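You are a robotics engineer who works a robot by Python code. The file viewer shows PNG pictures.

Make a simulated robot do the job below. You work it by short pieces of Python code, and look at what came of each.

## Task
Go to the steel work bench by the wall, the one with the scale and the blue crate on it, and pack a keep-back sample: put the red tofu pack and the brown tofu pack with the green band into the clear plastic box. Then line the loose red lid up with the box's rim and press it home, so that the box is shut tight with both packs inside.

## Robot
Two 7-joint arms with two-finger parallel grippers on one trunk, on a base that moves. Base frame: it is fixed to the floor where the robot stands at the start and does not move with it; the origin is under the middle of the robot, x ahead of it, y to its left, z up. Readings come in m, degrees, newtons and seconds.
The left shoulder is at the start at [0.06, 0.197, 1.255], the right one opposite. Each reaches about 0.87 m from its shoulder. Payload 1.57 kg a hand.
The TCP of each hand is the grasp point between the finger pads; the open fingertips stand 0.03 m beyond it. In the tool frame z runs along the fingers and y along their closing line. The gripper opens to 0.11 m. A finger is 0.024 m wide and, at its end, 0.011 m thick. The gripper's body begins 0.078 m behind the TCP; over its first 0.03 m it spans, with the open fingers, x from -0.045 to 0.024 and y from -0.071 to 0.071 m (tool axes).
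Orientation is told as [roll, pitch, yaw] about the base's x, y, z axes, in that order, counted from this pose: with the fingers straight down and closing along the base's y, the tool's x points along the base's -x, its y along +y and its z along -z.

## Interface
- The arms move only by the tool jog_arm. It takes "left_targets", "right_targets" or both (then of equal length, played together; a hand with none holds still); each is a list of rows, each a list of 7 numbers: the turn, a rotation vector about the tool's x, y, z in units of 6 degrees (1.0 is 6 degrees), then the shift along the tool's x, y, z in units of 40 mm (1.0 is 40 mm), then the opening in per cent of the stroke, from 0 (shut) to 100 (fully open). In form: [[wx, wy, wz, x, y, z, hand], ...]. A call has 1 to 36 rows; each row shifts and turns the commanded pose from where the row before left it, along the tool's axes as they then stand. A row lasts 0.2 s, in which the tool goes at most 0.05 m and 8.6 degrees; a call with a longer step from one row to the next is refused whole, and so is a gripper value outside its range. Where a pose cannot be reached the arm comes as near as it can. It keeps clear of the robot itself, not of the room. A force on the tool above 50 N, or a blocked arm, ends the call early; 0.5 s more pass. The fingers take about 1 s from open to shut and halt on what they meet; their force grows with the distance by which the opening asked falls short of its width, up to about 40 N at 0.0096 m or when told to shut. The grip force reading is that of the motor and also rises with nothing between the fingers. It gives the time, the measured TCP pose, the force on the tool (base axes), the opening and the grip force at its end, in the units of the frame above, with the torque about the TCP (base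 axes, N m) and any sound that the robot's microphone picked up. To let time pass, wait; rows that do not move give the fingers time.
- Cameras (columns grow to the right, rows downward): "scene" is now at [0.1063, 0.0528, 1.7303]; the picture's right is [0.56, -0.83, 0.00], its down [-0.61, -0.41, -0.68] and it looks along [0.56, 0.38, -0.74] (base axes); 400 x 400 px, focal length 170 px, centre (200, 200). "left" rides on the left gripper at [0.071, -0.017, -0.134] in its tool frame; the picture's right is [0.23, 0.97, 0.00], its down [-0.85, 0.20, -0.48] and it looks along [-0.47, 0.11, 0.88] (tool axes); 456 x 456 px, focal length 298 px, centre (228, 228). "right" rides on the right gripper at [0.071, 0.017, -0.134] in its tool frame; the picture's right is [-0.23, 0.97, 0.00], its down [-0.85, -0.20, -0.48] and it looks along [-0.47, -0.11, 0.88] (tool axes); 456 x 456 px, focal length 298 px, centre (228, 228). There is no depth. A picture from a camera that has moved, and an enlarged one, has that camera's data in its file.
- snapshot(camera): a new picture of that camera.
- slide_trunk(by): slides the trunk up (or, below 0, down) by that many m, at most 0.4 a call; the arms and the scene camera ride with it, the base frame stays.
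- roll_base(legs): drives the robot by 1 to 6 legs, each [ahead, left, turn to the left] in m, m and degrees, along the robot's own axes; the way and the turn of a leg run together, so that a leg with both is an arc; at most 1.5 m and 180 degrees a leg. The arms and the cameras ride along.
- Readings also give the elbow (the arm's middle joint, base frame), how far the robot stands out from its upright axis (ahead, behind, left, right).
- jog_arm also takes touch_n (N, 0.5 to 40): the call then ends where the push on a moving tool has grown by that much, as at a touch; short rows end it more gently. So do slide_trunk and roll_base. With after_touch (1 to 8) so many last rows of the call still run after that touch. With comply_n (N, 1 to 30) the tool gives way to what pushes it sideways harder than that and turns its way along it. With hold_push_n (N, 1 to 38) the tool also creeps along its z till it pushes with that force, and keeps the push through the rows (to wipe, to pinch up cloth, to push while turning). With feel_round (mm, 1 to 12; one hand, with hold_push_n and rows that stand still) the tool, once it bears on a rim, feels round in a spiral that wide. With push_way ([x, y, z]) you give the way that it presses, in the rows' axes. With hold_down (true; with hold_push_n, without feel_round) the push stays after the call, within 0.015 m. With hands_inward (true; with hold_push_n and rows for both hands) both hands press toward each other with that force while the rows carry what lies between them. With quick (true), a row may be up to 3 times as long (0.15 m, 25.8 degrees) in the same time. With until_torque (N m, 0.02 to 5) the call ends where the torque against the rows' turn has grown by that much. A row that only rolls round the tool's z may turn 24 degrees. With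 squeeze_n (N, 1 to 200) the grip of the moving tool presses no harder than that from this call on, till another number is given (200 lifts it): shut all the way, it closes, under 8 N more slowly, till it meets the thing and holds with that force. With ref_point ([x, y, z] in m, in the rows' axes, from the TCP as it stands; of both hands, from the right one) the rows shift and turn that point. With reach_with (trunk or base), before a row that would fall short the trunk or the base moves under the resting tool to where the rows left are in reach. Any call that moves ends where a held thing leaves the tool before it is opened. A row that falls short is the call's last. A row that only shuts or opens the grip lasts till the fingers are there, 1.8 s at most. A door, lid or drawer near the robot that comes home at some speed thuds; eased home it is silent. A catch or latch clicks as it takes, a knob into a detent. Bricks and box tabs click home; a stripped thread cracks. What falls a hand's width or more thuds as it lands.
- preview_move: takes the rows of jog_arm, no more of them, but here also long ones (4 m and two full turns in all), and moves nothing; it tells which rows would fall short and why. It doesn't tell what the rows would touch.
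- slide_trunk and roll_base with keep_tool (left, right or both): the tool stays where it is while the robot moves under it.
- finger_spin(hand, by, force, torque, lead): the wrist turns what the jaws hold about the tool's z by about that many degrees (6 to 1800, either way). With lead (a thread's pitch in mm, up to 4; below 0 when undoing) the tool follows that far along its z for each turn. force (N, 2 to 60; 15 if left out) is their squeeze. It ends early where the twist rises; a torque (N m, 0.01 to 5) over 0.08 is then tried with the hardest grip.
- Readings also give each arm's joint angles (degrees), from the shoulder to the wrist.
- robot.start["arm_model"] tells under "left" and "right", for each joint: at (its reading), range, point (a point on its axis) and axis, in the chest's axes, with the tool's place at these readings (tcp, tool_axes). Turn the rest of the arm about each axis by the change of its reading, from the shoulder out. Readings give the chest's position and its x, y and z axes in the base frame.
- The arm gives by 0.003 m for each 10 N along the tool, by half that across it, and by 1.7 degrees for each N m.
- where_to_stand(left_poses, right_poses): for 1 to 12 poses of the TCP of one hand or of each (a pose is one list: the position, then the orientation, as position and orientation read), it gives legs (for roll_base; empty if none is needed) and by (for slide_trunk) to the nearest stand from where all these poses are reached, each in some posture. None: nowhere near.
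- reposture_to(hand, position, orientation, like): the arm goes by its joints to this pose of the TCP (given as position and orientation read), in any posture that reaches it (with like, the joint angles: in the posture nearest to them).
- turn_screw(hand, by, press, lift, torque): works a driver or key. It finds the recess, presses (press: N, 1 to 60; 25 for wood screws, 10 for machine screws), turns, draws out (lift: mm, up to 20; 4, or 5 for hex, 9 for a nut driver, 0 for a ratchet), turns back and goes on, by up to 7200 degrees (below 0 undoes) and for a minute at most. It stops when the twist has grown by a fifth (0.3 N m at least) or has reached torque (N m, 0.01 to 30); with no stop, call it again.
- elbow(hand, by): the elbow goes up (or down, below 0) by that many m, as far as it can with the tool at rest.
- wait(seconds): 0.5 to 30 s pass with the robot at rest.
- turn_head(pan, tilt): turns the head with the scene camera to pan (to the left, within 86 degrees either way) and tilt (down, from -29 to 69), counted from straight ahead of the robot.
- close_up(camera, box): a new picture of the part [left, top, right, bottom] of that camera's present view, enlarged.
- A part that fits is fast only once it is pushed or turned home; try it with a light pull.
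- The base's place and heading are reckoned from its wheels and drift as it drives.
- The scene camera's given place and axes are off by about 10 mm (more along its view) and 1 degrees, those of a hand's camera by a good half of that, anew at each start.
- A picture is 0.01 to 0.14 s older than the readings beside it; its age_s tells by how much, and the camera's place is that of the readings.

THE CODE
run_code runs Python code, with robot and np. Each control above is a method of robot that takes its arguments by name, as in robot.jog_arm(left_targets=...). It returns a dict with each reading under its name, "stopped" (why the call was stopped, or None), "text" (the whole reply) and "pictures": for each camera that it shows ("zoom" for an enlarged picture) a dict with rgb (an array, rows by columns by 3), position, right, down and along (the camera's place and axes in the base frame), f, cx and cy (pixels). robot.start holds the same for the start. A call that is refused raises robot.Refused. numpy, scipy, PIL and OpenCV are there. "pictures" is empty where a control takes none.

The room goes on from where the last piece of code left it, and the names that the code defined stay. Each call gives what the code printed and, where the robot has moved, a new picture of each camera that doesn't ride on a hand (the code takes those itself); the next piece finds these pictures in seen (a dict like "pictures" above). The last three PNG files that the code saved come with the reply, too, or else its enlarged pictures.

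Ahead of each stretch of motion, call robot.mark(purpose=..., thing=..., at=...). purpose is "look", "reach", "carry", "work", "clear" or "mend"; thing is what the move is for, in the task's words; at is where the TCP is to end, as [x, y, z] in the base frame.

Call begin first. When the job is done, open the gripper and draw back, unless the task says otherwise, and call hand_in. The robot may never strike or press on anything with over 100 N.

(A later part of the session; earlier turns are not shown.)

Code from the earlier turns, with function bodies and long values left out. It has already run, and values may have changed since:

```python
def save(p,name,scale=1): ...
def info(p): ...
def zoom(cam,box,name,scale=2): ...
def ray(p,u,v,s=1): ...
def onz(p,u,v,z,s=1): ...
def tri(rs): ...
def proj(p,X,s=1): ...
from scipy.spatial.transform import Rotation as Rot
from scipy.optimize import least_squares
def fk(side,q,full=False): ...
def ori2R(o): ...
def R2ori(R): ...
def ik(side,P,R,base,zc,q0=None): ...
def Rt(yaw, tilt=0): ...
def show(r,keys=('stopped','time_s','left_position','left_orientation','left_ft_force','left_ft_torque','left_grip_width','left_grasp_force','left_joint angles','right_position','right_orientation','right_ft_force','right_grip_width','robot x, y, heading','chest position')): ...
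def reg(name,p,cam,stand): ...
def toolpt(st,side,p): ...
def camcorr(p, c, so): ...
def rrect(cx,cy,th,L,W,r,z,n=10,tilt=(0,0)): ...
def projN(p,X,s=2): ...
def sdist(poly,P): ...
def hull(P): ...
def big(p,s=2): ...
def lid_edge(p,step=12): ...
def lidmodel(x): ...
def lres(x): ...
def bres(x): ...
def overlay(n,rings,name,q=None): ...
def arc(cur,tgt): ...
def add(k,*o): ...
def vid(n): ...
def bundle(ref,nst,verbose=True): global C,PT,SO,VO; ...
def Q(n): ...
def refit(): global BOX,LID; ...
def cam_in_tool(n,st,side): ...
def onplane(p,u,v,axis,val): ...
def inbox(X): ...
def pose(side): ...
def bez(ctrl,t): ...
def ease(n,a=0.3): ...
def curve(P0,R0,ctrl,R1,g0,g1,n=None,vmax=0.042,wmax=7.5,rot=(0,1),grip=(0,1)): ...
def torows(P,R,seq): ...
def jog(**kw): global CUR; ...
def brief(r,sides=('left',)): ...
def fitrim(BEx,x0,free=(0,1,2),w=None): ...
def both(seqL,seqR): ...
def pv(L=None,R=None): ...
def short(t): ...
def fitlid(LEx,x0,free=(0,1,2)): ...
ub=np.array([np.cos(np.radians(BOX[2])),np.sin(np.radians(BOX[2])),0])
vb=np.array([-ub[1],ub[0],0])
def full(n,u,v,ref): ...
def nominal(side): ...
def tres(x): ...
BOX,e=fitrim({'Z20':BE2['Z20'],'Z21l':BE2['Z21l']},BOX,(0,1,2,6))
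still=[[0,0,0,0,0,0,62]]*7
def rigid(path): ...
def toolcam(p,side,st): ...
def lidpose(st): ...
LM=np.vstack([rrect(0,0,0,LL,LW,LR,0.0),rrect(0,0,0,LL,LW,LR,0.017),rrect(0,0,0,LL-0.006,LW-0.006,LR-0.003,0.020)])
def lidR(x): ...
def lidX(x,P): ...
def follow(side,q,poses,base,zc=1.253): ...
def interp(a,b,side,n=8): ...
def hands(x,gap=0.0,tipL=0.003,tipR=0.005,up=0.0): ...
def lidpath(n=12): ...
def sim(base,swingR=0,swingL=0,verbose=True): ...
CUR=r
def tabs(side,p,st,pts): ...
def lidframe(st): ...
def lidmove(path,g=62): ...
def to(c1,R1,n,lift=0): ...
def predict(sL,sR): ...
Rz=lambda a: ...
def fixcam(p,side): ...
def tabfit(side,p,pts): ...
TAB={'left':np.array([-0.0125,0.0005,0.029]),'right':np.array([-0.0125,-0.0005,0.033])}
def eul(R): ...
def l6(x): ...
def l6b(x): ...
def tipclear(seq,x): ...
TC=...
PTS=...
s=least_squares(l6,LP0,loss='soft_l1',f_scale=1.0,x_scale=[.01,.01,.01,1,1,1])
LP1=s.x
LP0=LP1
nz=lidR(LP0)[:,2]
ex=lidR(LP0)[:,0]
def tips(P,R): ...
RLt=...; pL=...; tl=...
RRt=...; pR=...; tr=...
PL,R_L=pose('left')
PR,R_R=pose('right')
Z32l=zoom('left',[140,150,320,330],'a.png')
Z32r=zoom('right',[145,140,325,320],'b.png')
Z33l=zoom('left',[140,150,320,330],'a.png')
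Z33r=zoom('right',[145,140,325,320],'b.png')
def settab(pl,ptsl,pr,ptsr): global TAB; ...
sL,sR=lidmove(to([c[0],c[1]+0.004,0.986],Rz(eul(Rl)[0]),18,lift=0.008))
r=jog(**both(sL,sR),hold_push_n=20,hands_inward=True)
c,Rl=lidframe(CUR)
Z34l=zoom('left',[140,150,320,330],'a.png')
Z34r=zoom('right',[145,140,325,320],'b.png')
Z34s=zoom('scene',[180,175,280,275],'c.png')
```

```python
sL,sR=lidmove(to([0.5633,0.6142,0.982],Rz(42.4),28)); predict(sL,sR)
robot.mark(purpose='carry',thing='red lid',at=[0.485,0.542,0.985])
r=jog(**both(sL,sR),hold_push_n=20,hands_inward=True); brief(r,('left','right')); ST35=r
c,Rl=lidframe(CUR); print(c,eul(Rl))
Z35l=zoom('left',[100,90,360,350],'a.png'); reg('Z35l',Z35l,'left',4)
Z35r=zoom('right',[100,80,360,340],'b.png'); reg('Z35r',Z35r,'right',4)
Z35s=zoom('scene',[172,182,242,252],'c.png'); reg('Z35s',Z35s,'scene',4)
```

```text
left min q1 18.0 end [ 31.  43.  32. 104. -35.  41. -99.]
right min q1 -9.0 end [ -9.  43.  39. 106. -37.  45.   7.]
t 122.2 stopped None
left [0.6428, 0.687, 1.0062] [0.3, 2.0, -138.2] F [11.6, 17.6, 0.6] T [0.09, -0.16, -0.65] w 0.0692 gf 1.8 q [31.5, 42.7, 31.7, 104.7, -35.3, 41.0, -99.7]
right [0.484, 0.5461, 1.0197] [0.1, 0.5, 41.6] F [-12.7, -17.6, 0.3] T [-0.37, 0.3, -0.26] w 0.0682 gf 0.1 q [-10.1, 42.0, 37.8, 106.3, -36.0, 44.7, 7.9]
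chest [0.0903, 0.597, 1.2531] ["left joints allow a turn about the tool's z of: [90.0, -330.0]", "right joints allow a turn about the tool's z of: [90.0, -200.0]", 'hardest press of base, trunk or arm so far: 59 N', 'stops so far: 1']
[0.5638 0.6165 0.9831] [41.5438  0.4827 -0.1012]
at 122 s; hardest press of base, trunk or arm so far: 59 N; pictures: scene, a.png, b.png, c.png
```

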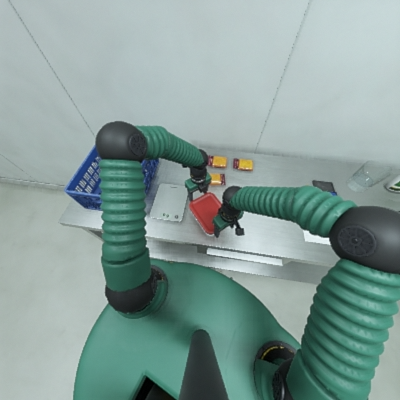

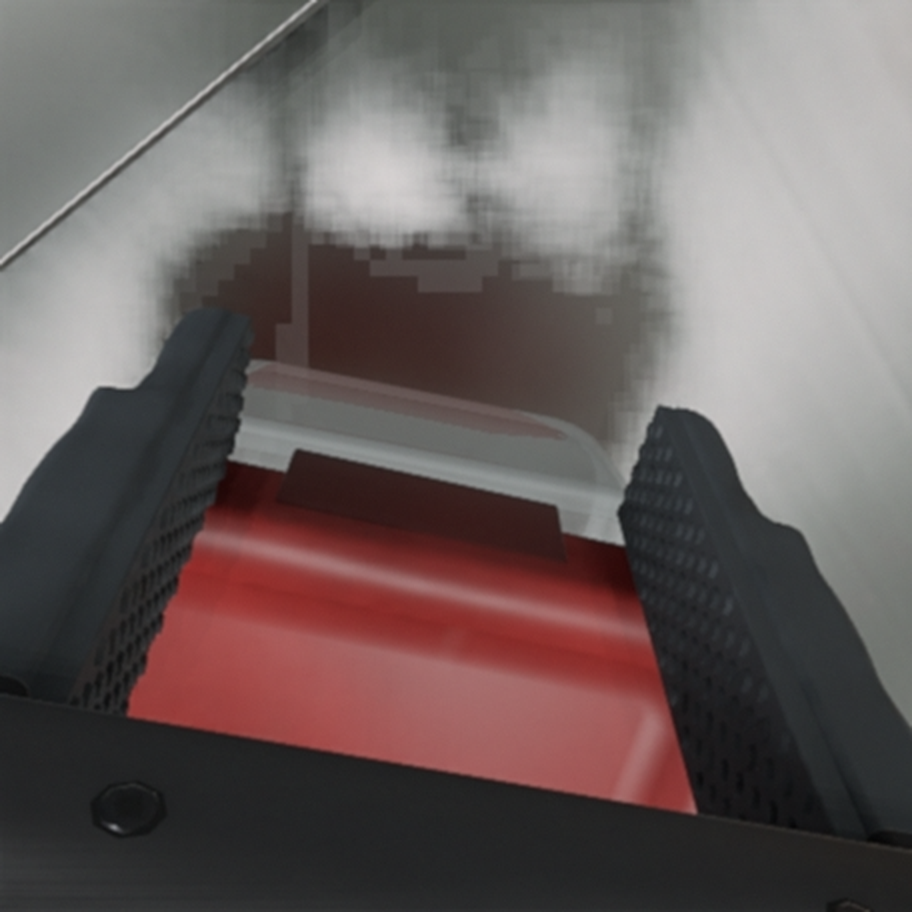

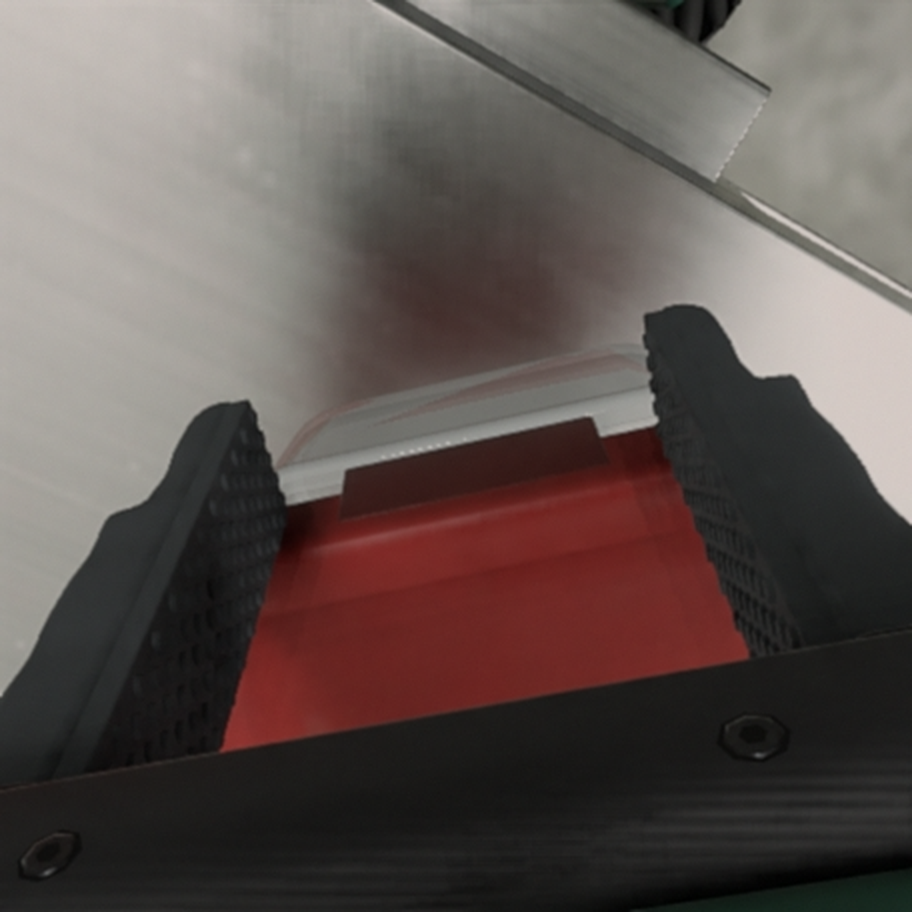

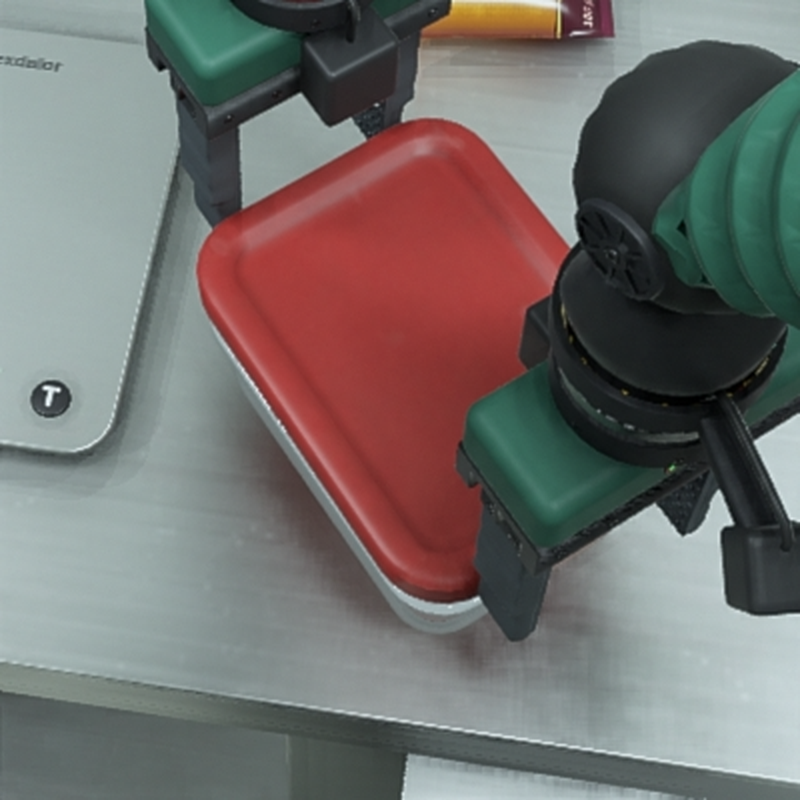

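```python
Z35l2=zoom('left',[160,160,290,290],'a.png'); reg('Z35l2',Z35l2,'left',4)
Z35r2=zoom('right',[168,140,298,270],'b.png'); reg('Z35r2',Z35r2,'right',4)
BASE=lambda b:rrect(b[0],b[1],b[2],0.158,0.113,0.019,0.899)
M=lidX(np.r_[c,eul(Rl)],LM)
overlay('Z35s',[M[:40],M[80:],rrect(*BOX),BASE(BOX)],'c.png')
for n in('Z35l2','Z35r2'):
    q=Q(n); print(n,projN(q,lidX(np.r_[c,eul(Rl)],TC[:4] if 'l' in n else TC[4:])).round())
```

```text
Z35l2 [[689. 523.]
 [152. 412.]
 [119. 516.]
 [713. 636.]]
Z35r2 [[213. 530.]
 [710. 427.]
 [738. 520.]
 [194. 630.]]
at 122 s; hardest press of base, trunk or arm so far: 59 N; pictures: a.png, b.png, c.png
```

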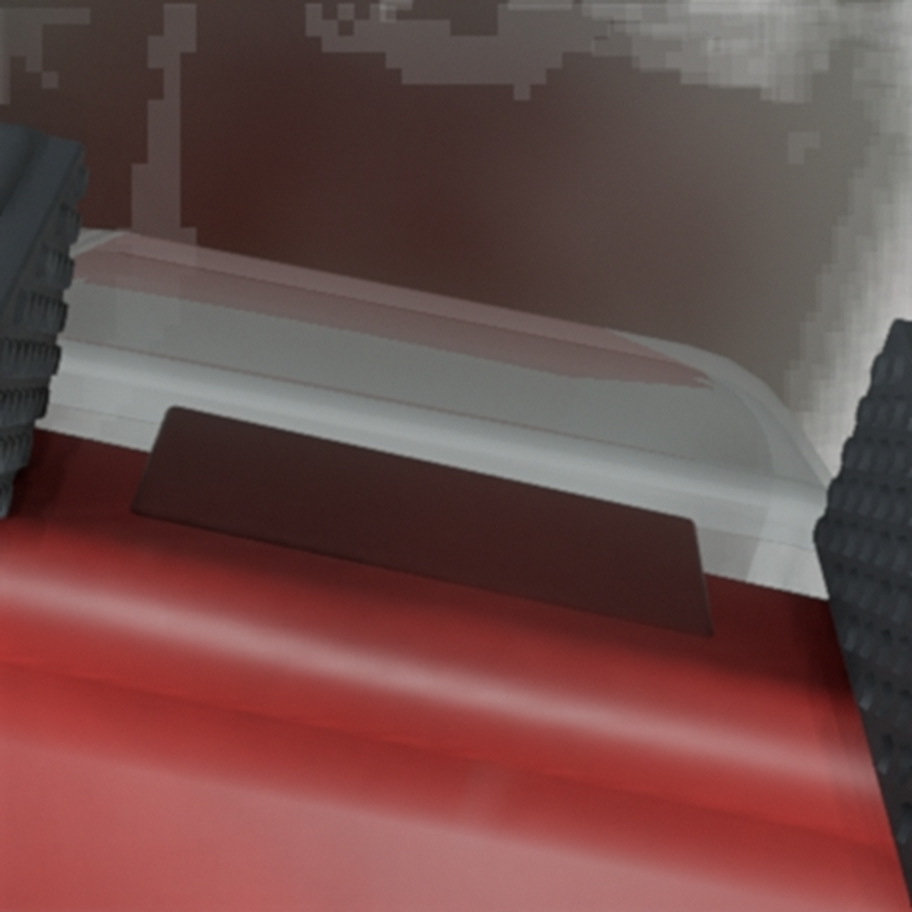

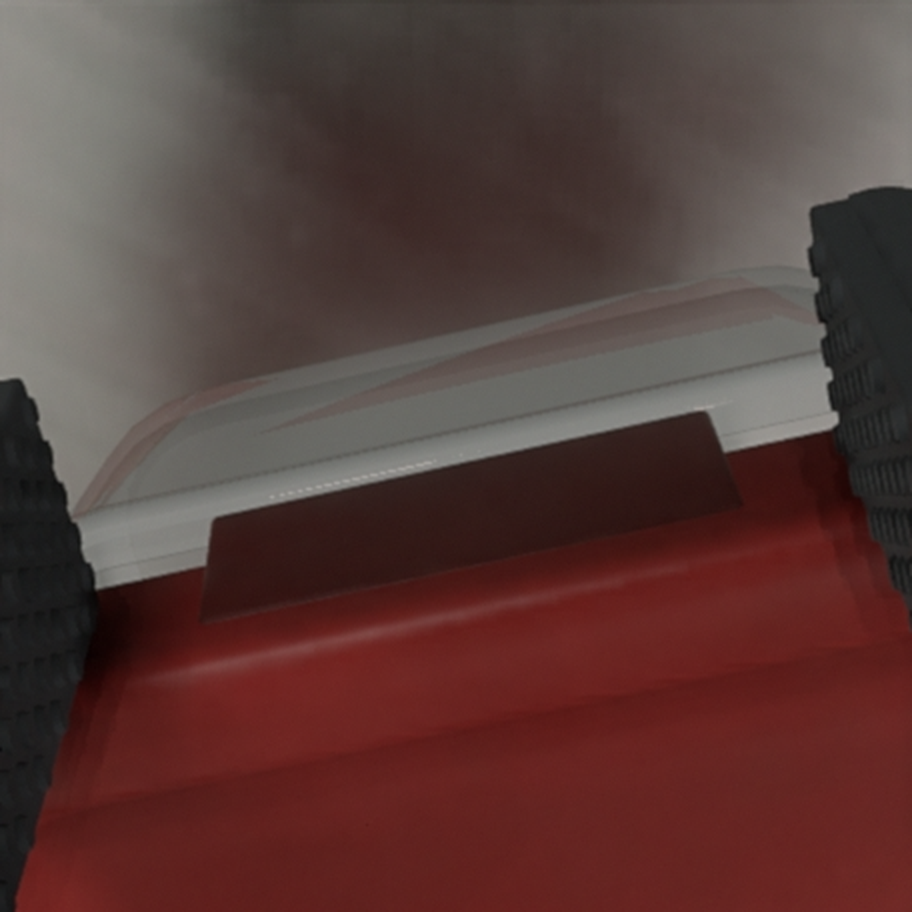

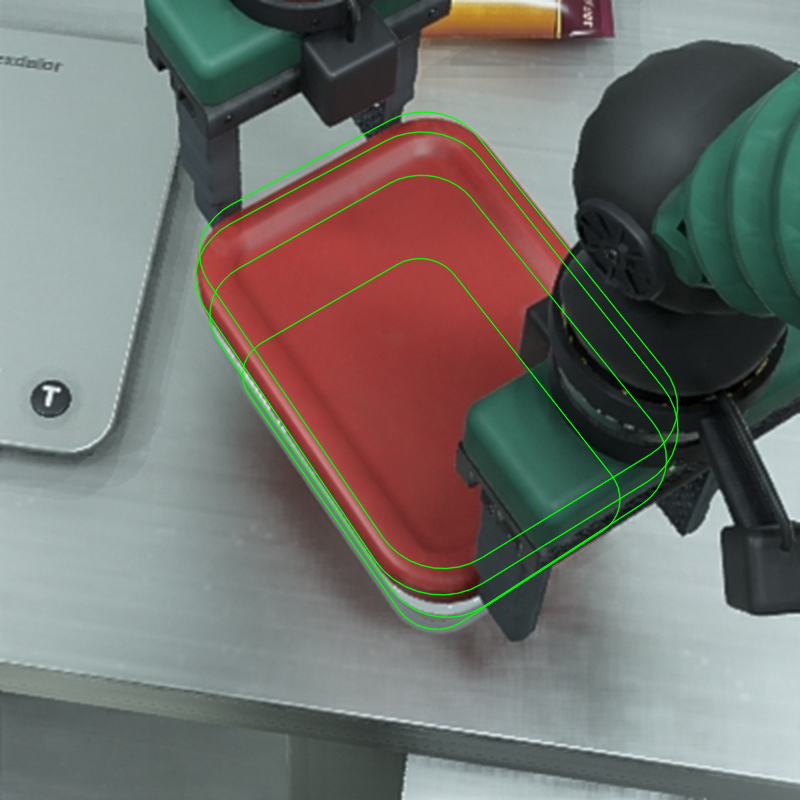

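```python
def endoffset(n,side,tabpts,rimpts,basepts,zr=0.9525,Lb=0.160,Wb=0.115,rb=0.020,verbose=True):
    q=Q(n); c,Rl=lidframe(CUR); sx=1 if side=='left' else -1
    # tab's place in this camera, at the lid's known height
    P0=c+(TC[:4] if side=='left' else TC[4:])@Rl.T
    s=least_squares(lambda d:(projN(q,P0+[d[0],d[1],0])-np.array(tabpts)).ravel(),[0,0],x_scale=0.001); dl=np.r_[s.x,0]
    lidend=c+dl+Rl[:,0]*sx*0.094
    rimX=np.array([onz(q,u,v,zr,2) for u,v in rimpts]); dr=rimX[-1]-rimX[0]; ang=(np.degrees(np.arctan2(dr[1],dr[0]))+90)%180
    tb=np.array([onz(q,u,v,c[2]-0.0095,2) for u,v in tabpts[:2]]); dt=tb[1]-tb[0]; angt=(np.degrees(np.arctan2(dt[1],dt[0]))+90)%180
    bx=np.array([onz(q,u,v,0.900,2)[:2] for u,v in basepts])
    s2=least_squares(lambda d:sdist(rrect(BOX[0]+d[0],BOX[1]+d[1],BOX[2],Lb,Wb,rb,0,n=20)[:,:2],bx)*1000,[0,0],x_scale=0.001)
    bc=np.array([BOX[0]+s2.x[0],BOX[1]+s2.x[1],0]); boxend=bc+ub*sx*0.094
    if verbose: print(side,'tab res',np.abs(s.fun).max().round(1),'rim-lid along',((rimX.mean(0)-lidend)@ub*1000).round(1),'rim hd',ang.round(1),'tab hd',angt.round(1),'foot: box-lid along/across',((boxend-lidend)@ub*1000).round(1),((boxend-lidend)@vb*1000).round(1),s2.fun.round(1))
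ub=np.array([np.cos(np.radians(42.4)),np.sin(np.radians(42.4)),0]); vb=np.array([-ub[1],ub[0],0]); BOX[2]=42.4
for Wb,rb in ((0.112,0.019),(0.115,0.020),(0.118,0.022)):
    print(Wb)
    endoffset('Z35l2','left',[(695,520),(169,405),(131,512),(714,637)],[(62,340),(400,405),(700,462)],[(85,231),(130,231),(400,288),(620,332),(700,350),(740,368)],Wb=Wb,rb=rb)
    endoffset('Z35r2','right',[(212,519),(709,411),(745,504),(200,622)],[(120,504),(400,442),(820,351)],[(175,399),(210,387),(270,378),(500,325),(720,272),(770,266),(808,270)],Wb=Wb,rb=rb)
print('predicted from box fit',(np.r_[BOX[:2],0]-c*[1,1,0])@ub*1000,(np.r_[BOX[:2],0]-c*[1,1,0])@vb*1000,eul(Rl))
overlay('Z35l2',[rrect(*BOX),rrect(*BOX[:3],0.160,0.115,0.02,0.9)],'a.png'); overlay('Z35r2',[rrect(*BOX),rrect(*BOX[:3],0.160,0.115,0.02,0.9)],'b.png')
```

```text
0.112
left tab res 8.7 rim-lid along -4.1 rim hd 42.6 tab hd 40.8 foot: box-lid along/across 1.2 2.1 [-0.6  0.5  0.1  0.2 -0.1 -0.2]
right tab res 4.8 rim-lid along 5.3 rim hd 42.1 tab hd 42.1 foot: box-lid along/across 0.2 -2.9 [-0.1  0.4 -0.2 -0.2  0.2 -0.1  0. ]
0.115
left tab res 8.7 rim-lid along -4.1 rim hd 42.6 tab hd 40.8 foot: box-lid along/across 1.2 3.1 [-0.7  0.5  0.1  0.1 -0.  -0.1]
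right tab res 4.8 rim-lid along 5.3 rim hd 42.1 tab hd 42.1 foot: box-lid along/across 0.2 -3.6 [-0.1  0.4 -0.2 -0.2  0.2 -0.   0. ]
0.118
left tab res 8.7 rim-lid along -4.1 rim hd 42.6 tab hd 40.8 foot: box-lid along/across 1.2 3.0 [-0.6  0.5  0.1  0.1 -0.  -0.1]
right tab res 4.8 rim-lid along 5.3 rim hd 42.1 tab hd 42.1 foot: box-lid along/across 0.2 -3.5 [-0.1  0.4 -0.2 -0.2  0.1  0.  -0. ]
predicted from box fit -1.8556973049274381 -1.6003619158688107 [41.5438  0.4827 -0.1012]
at 122 s; hardest press of base, trunk or arm so far: 59 N; pictures: a.png, b.png
```

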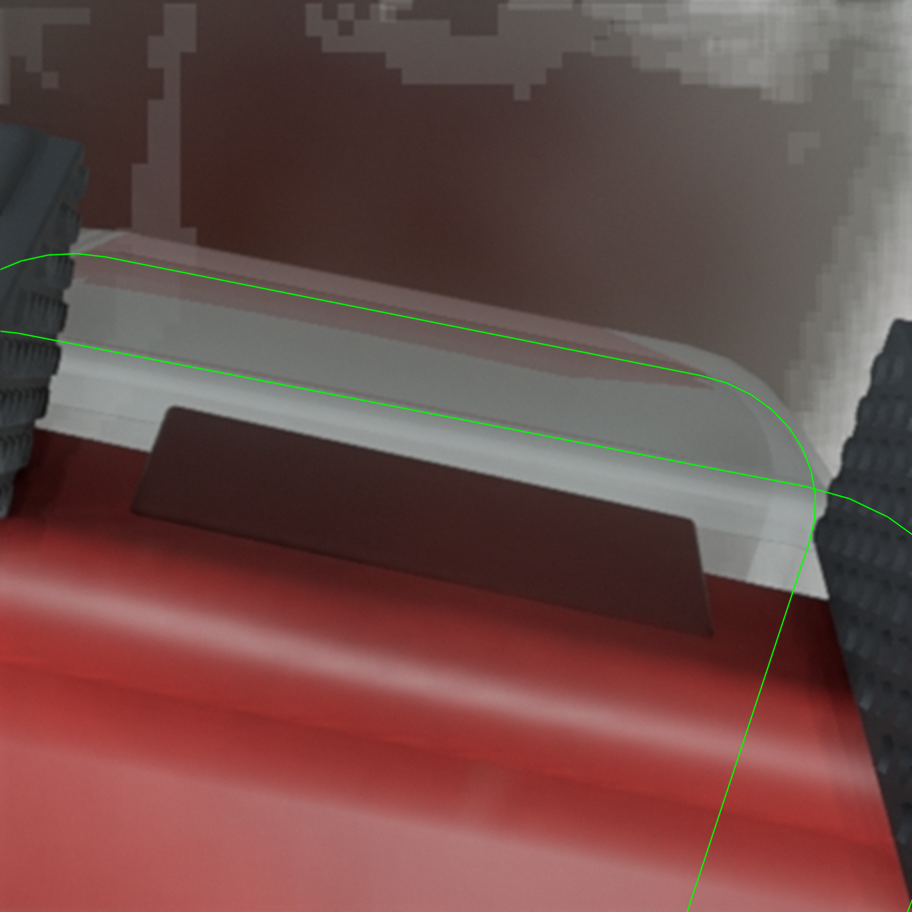

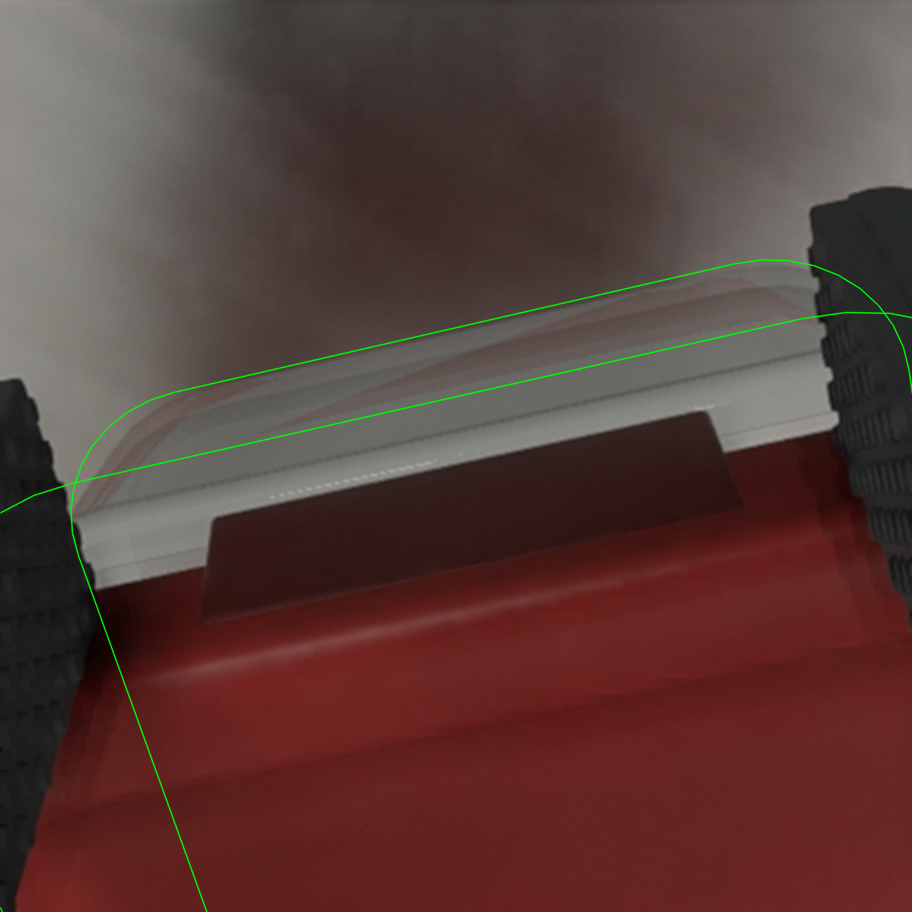

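```python
c,Rl=lidframe(CUR)
goal=c+0.0003*ub-0.0007*vb; goal[2]=0.972
sL,sR=lidmove(to(goal,Rz(eul(Rl)[0]+0.85),7))
e_=ease(7); sL=[(P+vb*0.0008*k,R,g) for (P,R,g),k in zip(sL,e_)]; sR=[(P-vb*0.0008*k,R,g) for (P,R,g),k in zip(sR,e_)]
sL+=[sL[-1]]*2; sR+=[sR[-1]]*2
robot.mark(purpose='carry',thing='red lid',at=[0.485,0.542,0.985])
r=jog(**both(sL,sR),hold_push_n=15,hands_inward=True); brief(r,('left','right')); ST36=r
c,Rl=lidframe(CUR); print(c,eul(Rl))
Z36l=zoom('left',[160,160,290,290],'a.png'); reg('Z36l',Z36l,'left',4)
Z36r=zoom('right',[168,140,298,270],'b.png'); reg('Z36r',Z36r,'right',4)
Z36s=zoom('scene',[172,182,242,252],'c.png'); reg('Z36s',Z36s,'scene',4)
```

```text
t 124.2 stopped None
left [0.6427, 0.6875, 0.996] [0.3, 2.3, -137.4] F [9.3, 12.9, -0.1] T [0.17, -0.04, -0.53] w 0.0691 gf 1.4 q [30.3, 43.6, 30.2, 105.1, -36.3, 39.3, -97.8]
right [0.4845, 0.5443, 1.0083] [0.6, -0.3, 42.3] F [-9.5, -12.6, -1.4] T [-0.34, 0.25, -0.1] w 0.0683 gf 0.4 q [-9.8, 43.2, 37.1, 106.9, -37.0, 42.3, 7.2]
chest [0.0904, 0.5969, 1.2531] ['left_mean force: [9.14, 12.0, -0.53]', 'right_mean force: [-9.52, -12.2, -0.43]', "left joints allow a turn about the tool's z of: [90.0, -330.0]", "right joints allow a turn about the tool's z of: [90.0, -200.0]", 'hardest press of base, trunk or arm so far: 59 N', 'stops so far: 1']
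[0.5641 0.6162 0.9723] [41.9956  0.1883  0.1486]
at 124 s; hardest press of base, trunk or arm so far: 59 N; pictures: scene, a.png, b.png, c.png
```

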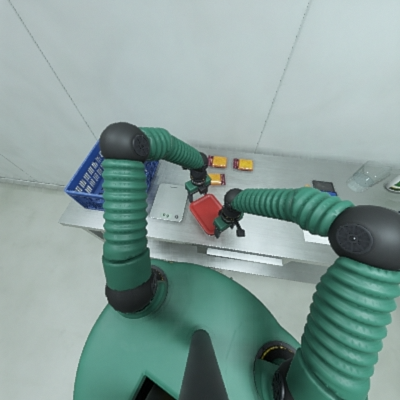

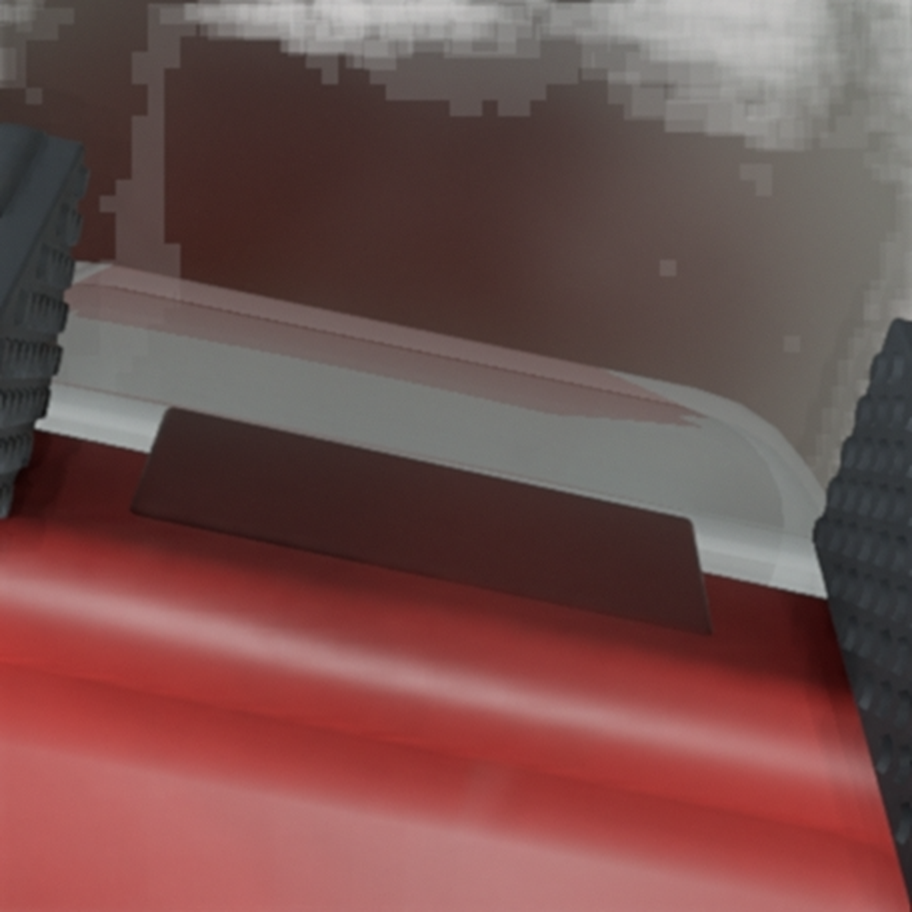

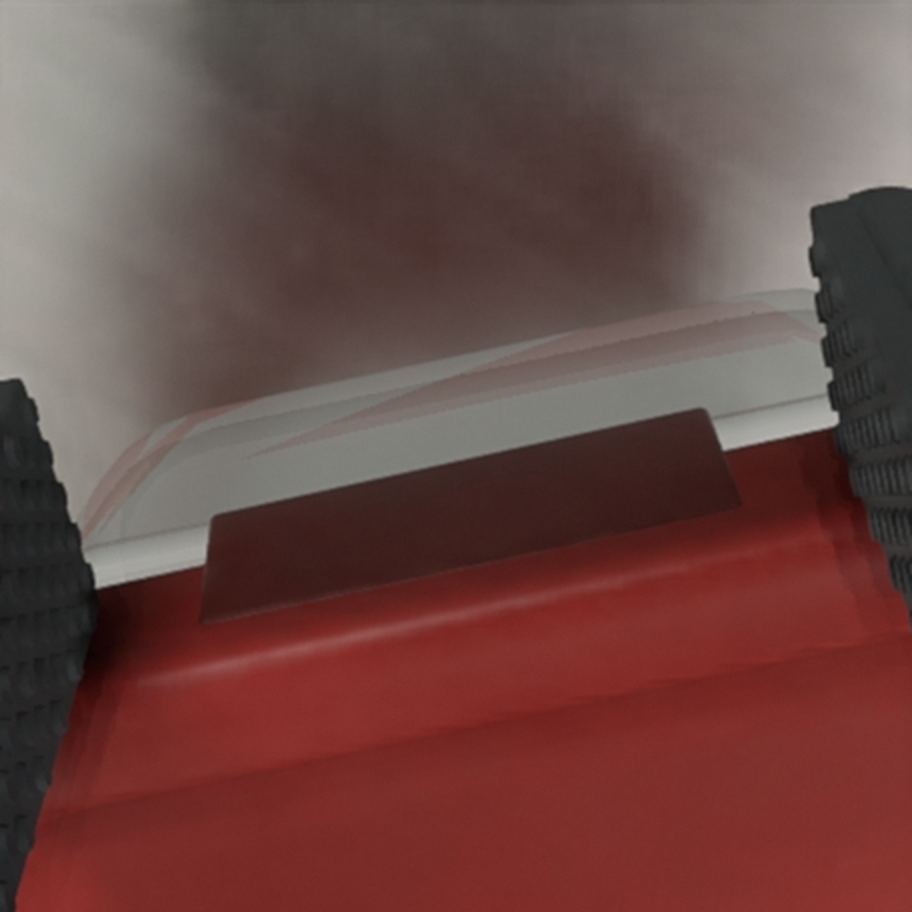

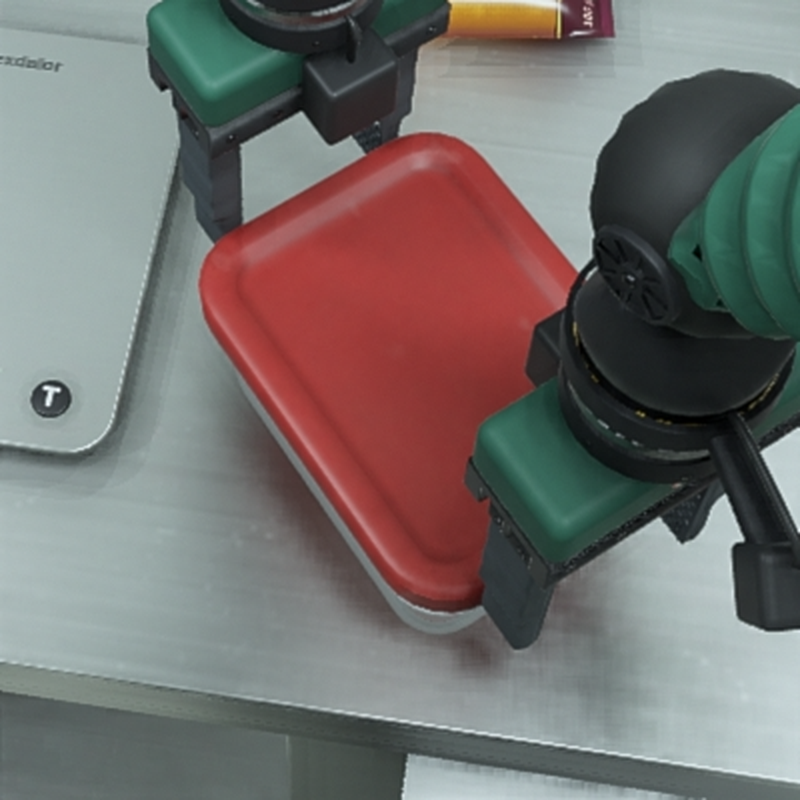

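```python
for Wb,rb in ((0.112,0.019),(0.116,0.021)):
    endoffset('Z36l','left',[(693,520),(168,406),(131,512),(712,636)],[(55,385),(400,451),(810,538)],[(76,261),(112,264),(400,325),(610,370),(700,392),(750,412)],Wb=Wb,rb=rb,zr=0.955)
    endoffset('Z36r','right',[(211,517),(707,408),(743,505),(200,624)],[(88,547),(205,523),(828,395)],[(160,425),(200,411),(250,400),(500,345),(730,297),(790,290),(812,291)],Wb=Wb,rb=rb,zr=0.955)
# head camera: lid outline now against the rim as it saw it earlier from the same stand
LE36=lid_edge(Z36s,6); keep=~((LE36[:,0]>470)&(LE36[:,1]>265)); 
x,e=fitlid({'Z36s':LE36[keep]},[0.564,0.616,42,0.1881,0.1379,0.0296,0.9723-0.004,0.9723+0.016,0,0]); print('lid by head cam',x[:3],np.median(np.abs(e)))
BE3={'Z30t':[(5,160),(80,118),(130,90),(165,84),(200,100),(255,162),(5,318),(60,405),(120,490),(150,518),(185,525),(280,482)]}
b,e=fitrim(BE3,BOX); print('rim by head cam',b[:3],e.round(1),'box-lid',((b[:2]-x[:2])@ub[:2]*1000).round(1),((b[:2]-x[:2])@vb[:2]*1000).round(1))
```

```text
left tab res 9.5 rim-lid along -3.0 rim hd 42.4 tab hd 41.5 foot: box-lid along/across 1.2 2.2 [-0.3  0.3  0.2  0.1 -0.3  0. ]
right tab res 7.3 rim-lid along 4.3 rim hd 42.1 tab hd 43.0 foot: box-lid along/across 0.5 -1.3 [-0.4  0.1  0.1  0.3  0.1 -0.2 -0.1]
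left tab res 9.5 rim-lid along -3.0 rim hd 42.4 tab hd 41.5 foot: box-lid along/across 1.2 2.6 [-0.3  0.3  0.2  0.1 -0.3 -0. ]
right tab res 7.3 rim-lid along 4.3 rim hd 42.1 tab hd 43.0 foot: box-lid along/across 0.5 -1.5 [-0.5  0.1  0.2  0.3  0.1 -0.1 -0.1]
lid by head cam [ 0.5621  0.613  42.8226] 0.30678258909140194
rim by head cam [ 0.5634  0.6141 41.9878] [-0.1  0.1  0.4  0.1 -0.9  0.4 -0.7  0.9  0.2 -0.1 -0.4  2.1] box-lid 1.7 -0.1
at 124 s; hardest press of base, trunk or arm so far: 59 N; pictures: none, as the robot has not moved
```

```python
c,Rl=lidframe(CUR)
g1=c+0.0007*ub+0.0003*vb; R1=Rz(eul(Rl)[0]+0.3); path=[]
for k,s_ in enumerate(ease(10)):
    w=min(1,(k+1)/3); path.append((c+(g1-c)*w+[0,0,-0.019*s_],Rot.from_rotvec(Rot.from_matrix(R1@Rl.T).as_rotvec()*w).as_matrix()@Rl))
path+=[path[-1]]*2
sL,sR=lidmove(path)
robot.mark(purpose='carry',thing='red lid',at=[0.485,0.544,0.985])
r=jog(**both(sL,sR),hold_push_n=12,hands_inward=True); brief(r,('left','right')); ST37=r
c,Rl=lidframe(CUR); print(c,eul(Rl))
Z37l=zoom('left',[160,160,290,290],'a.png'); reg('Z37l',Z37l,'left',4)
Z37r=zoom('right',[168,140,298,270],'b.png'); reg('Z37r',Z37r,'right',4)
Z37s=zoom('scene',[172,182,242,252],'c.png'); reg('Z37s',Z37s,'scene',4)
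```

```text
t 126.8 stopped None
left [0.6428, 0.689, 0.9772] [0.4, 2.3, -137.2] F [6.7, 10.4, 0.3] T [0.08, -0.11, -0.39] w 0.0691 gf 1.3 q [29.4, 46.0, 28.5, 104.8, -37.7, 37.1, -96.7]
right [0.4857, 0.5439, 0.9903] [0.4, -0.8, 42.7] F [-6.5, -10.5, -0.4] T [-0.23, 0.23, -0.25] w 0.0684 gf 1.4 q [-11.3, 45.2, 35.0, 107.1, -39.0, 39.4, 8.4]
chest [0.0903, 0.597, 1.2531] ['left_mean force: [6.98, 10.29, -0.22]', 'right_mean force: [-6.82, -10.56, -0.57]', "left joints allow a turn about the tool's z of: [90.0, -330.0]", "right joints allow a turn about the tool's z of: [90.0, -200.0]", 'hardest press of base, trunk or arm so far: 59 N', 'stops so far: 1']
[0.5649 0.6168 0.954 ] [42.6309  0.464  -0.0008]
at 127 s; hardest press of base, trunk or arm so far: 59 N; pictures: scene, a.png, b.png, c.png
```

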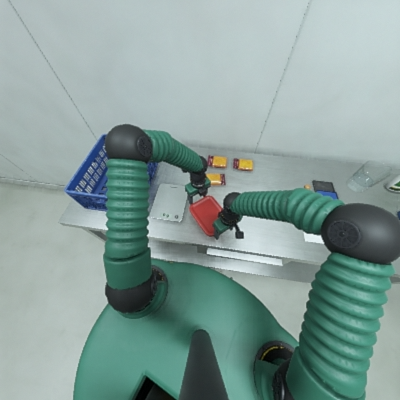

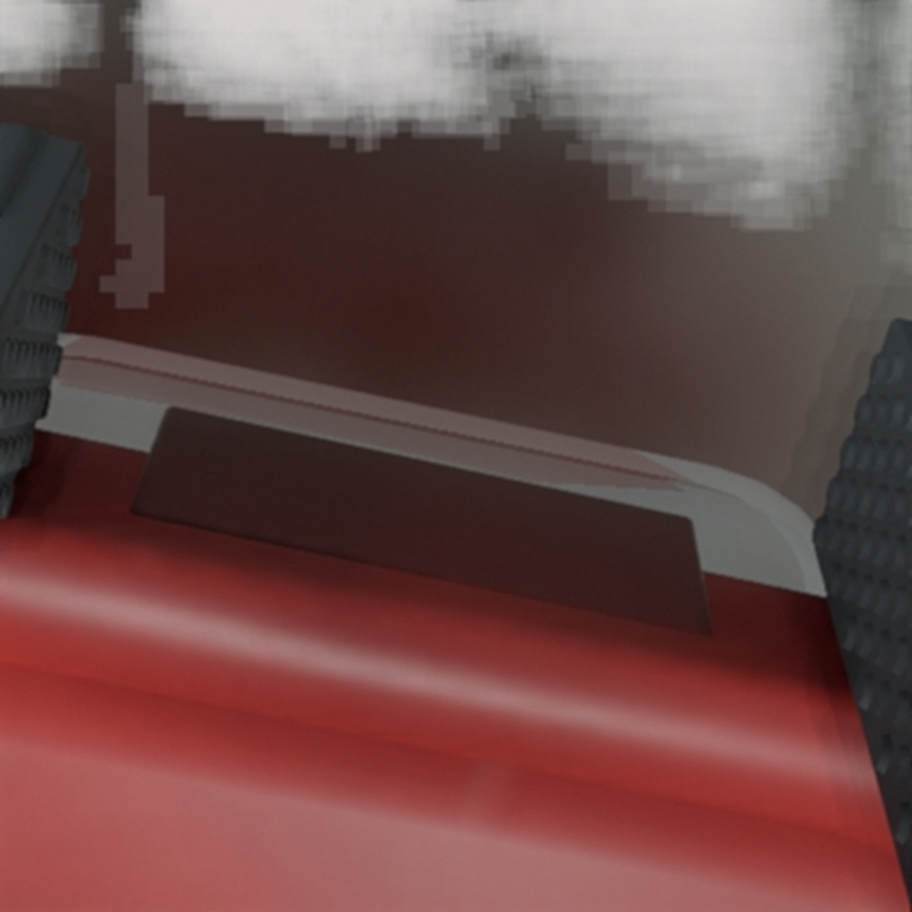

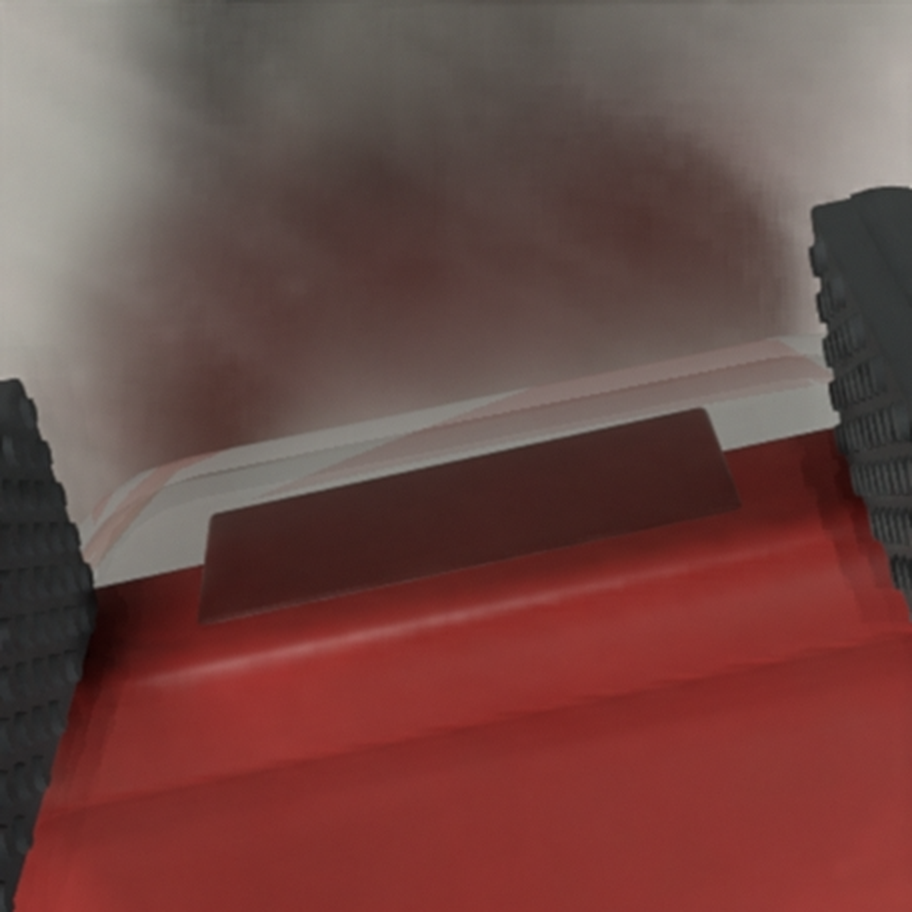

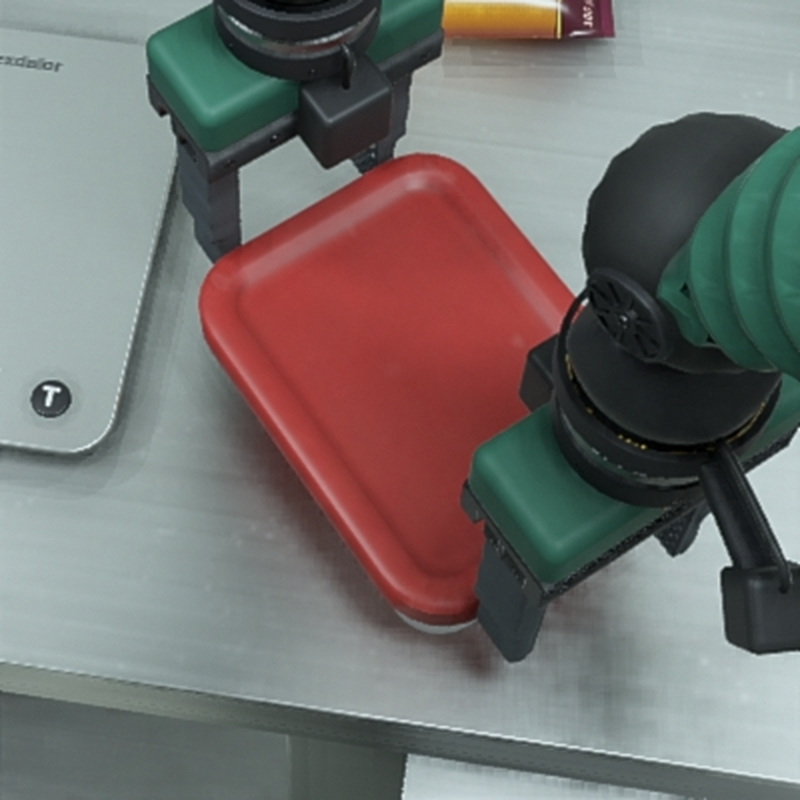

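```python
c,Rl=lidframe(CUR)
sL,sR=lidmove([(c+[0,0,-0.0018*(k+1)],Rl) for k in range(9)])
robot.mark(purpose='carry',thing='red lid',at=[0.485,0.544,0.978])
try:
    r=jog(**both(sL,sR),hold_push_n=12,hands_inward=True,touch_n=4)
except robot.Refused as ex:
    print('refused',ex)
    sL,sR=lidmove([(c+[0,0,-0.0016*min(k+1,5)],Rl) for k in range(8)])
    r=jog(**both(sL,sR),hold_push_n=12,hands_inward=True)
brief(r,('left','right')); ST38=r
c,Rl=lidframe(CUR); print(c,eul(Rl))
Z38l=zoom('left',[160,160,290,290],'a.png'); reg('Z38l',Z38l,'left',4)
Z38r=zoom('right',[168,140,298,270],'b.png'); reg('Z38r',Z38r,'right',4)
Z38s=zoom('scene',[172,182,242,252],'c.png'); reg('Z38s',Z38s,'scene',4)
```

```text
t 127.9 stopped stopped in row 3 (left hand): the force on the tool changed by as much as was asked; the commanded pose now lies on the row's line, as far along as the tool got
left [0.6446, 0.6897, 0.9751] [0.3, 2.4, -137.3] F [0.4, 0.2, -0.4] T [0.0, -0.03, -0.02] w 0.0685 gf 0.0 q [29.3, 46.3, 28.4, 104.5, -37.7, 37.2, -96.9]
right [0.4853, 0.545, 0.9882] [0.4, -0.5, 42.6] F [-0.6, -0.6, -0.1] T [0.01, 0.0, 0.04] w 0.0682 gf 0.0 q [-11.6, 45.6, 34.8, 106.7, -38.9, 39.6, 8.4]
chest [0.0903, 0.597, 1.253] ["left joints allow a turn about the tool's z of: [90.0, -340.0]", "right joints allow a turn about the tool's z of: [80.0, -200.0]", 'hardest press of base, trunk or arm so far: 59 N', 'stops so far: 1', "stopped in row 3 (left hand): the force on the tool changed by as much as was asked; the commanded pose now lies on the row's line, as far along as the tool got"]
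[0.5655 0.6177 0.9518] [42.1205  0.4461  0.046 ]
at 128 s; hardest press of base, trunk or arm so far: 59 N; pictures: scene, a.png, b.png, c.png
```

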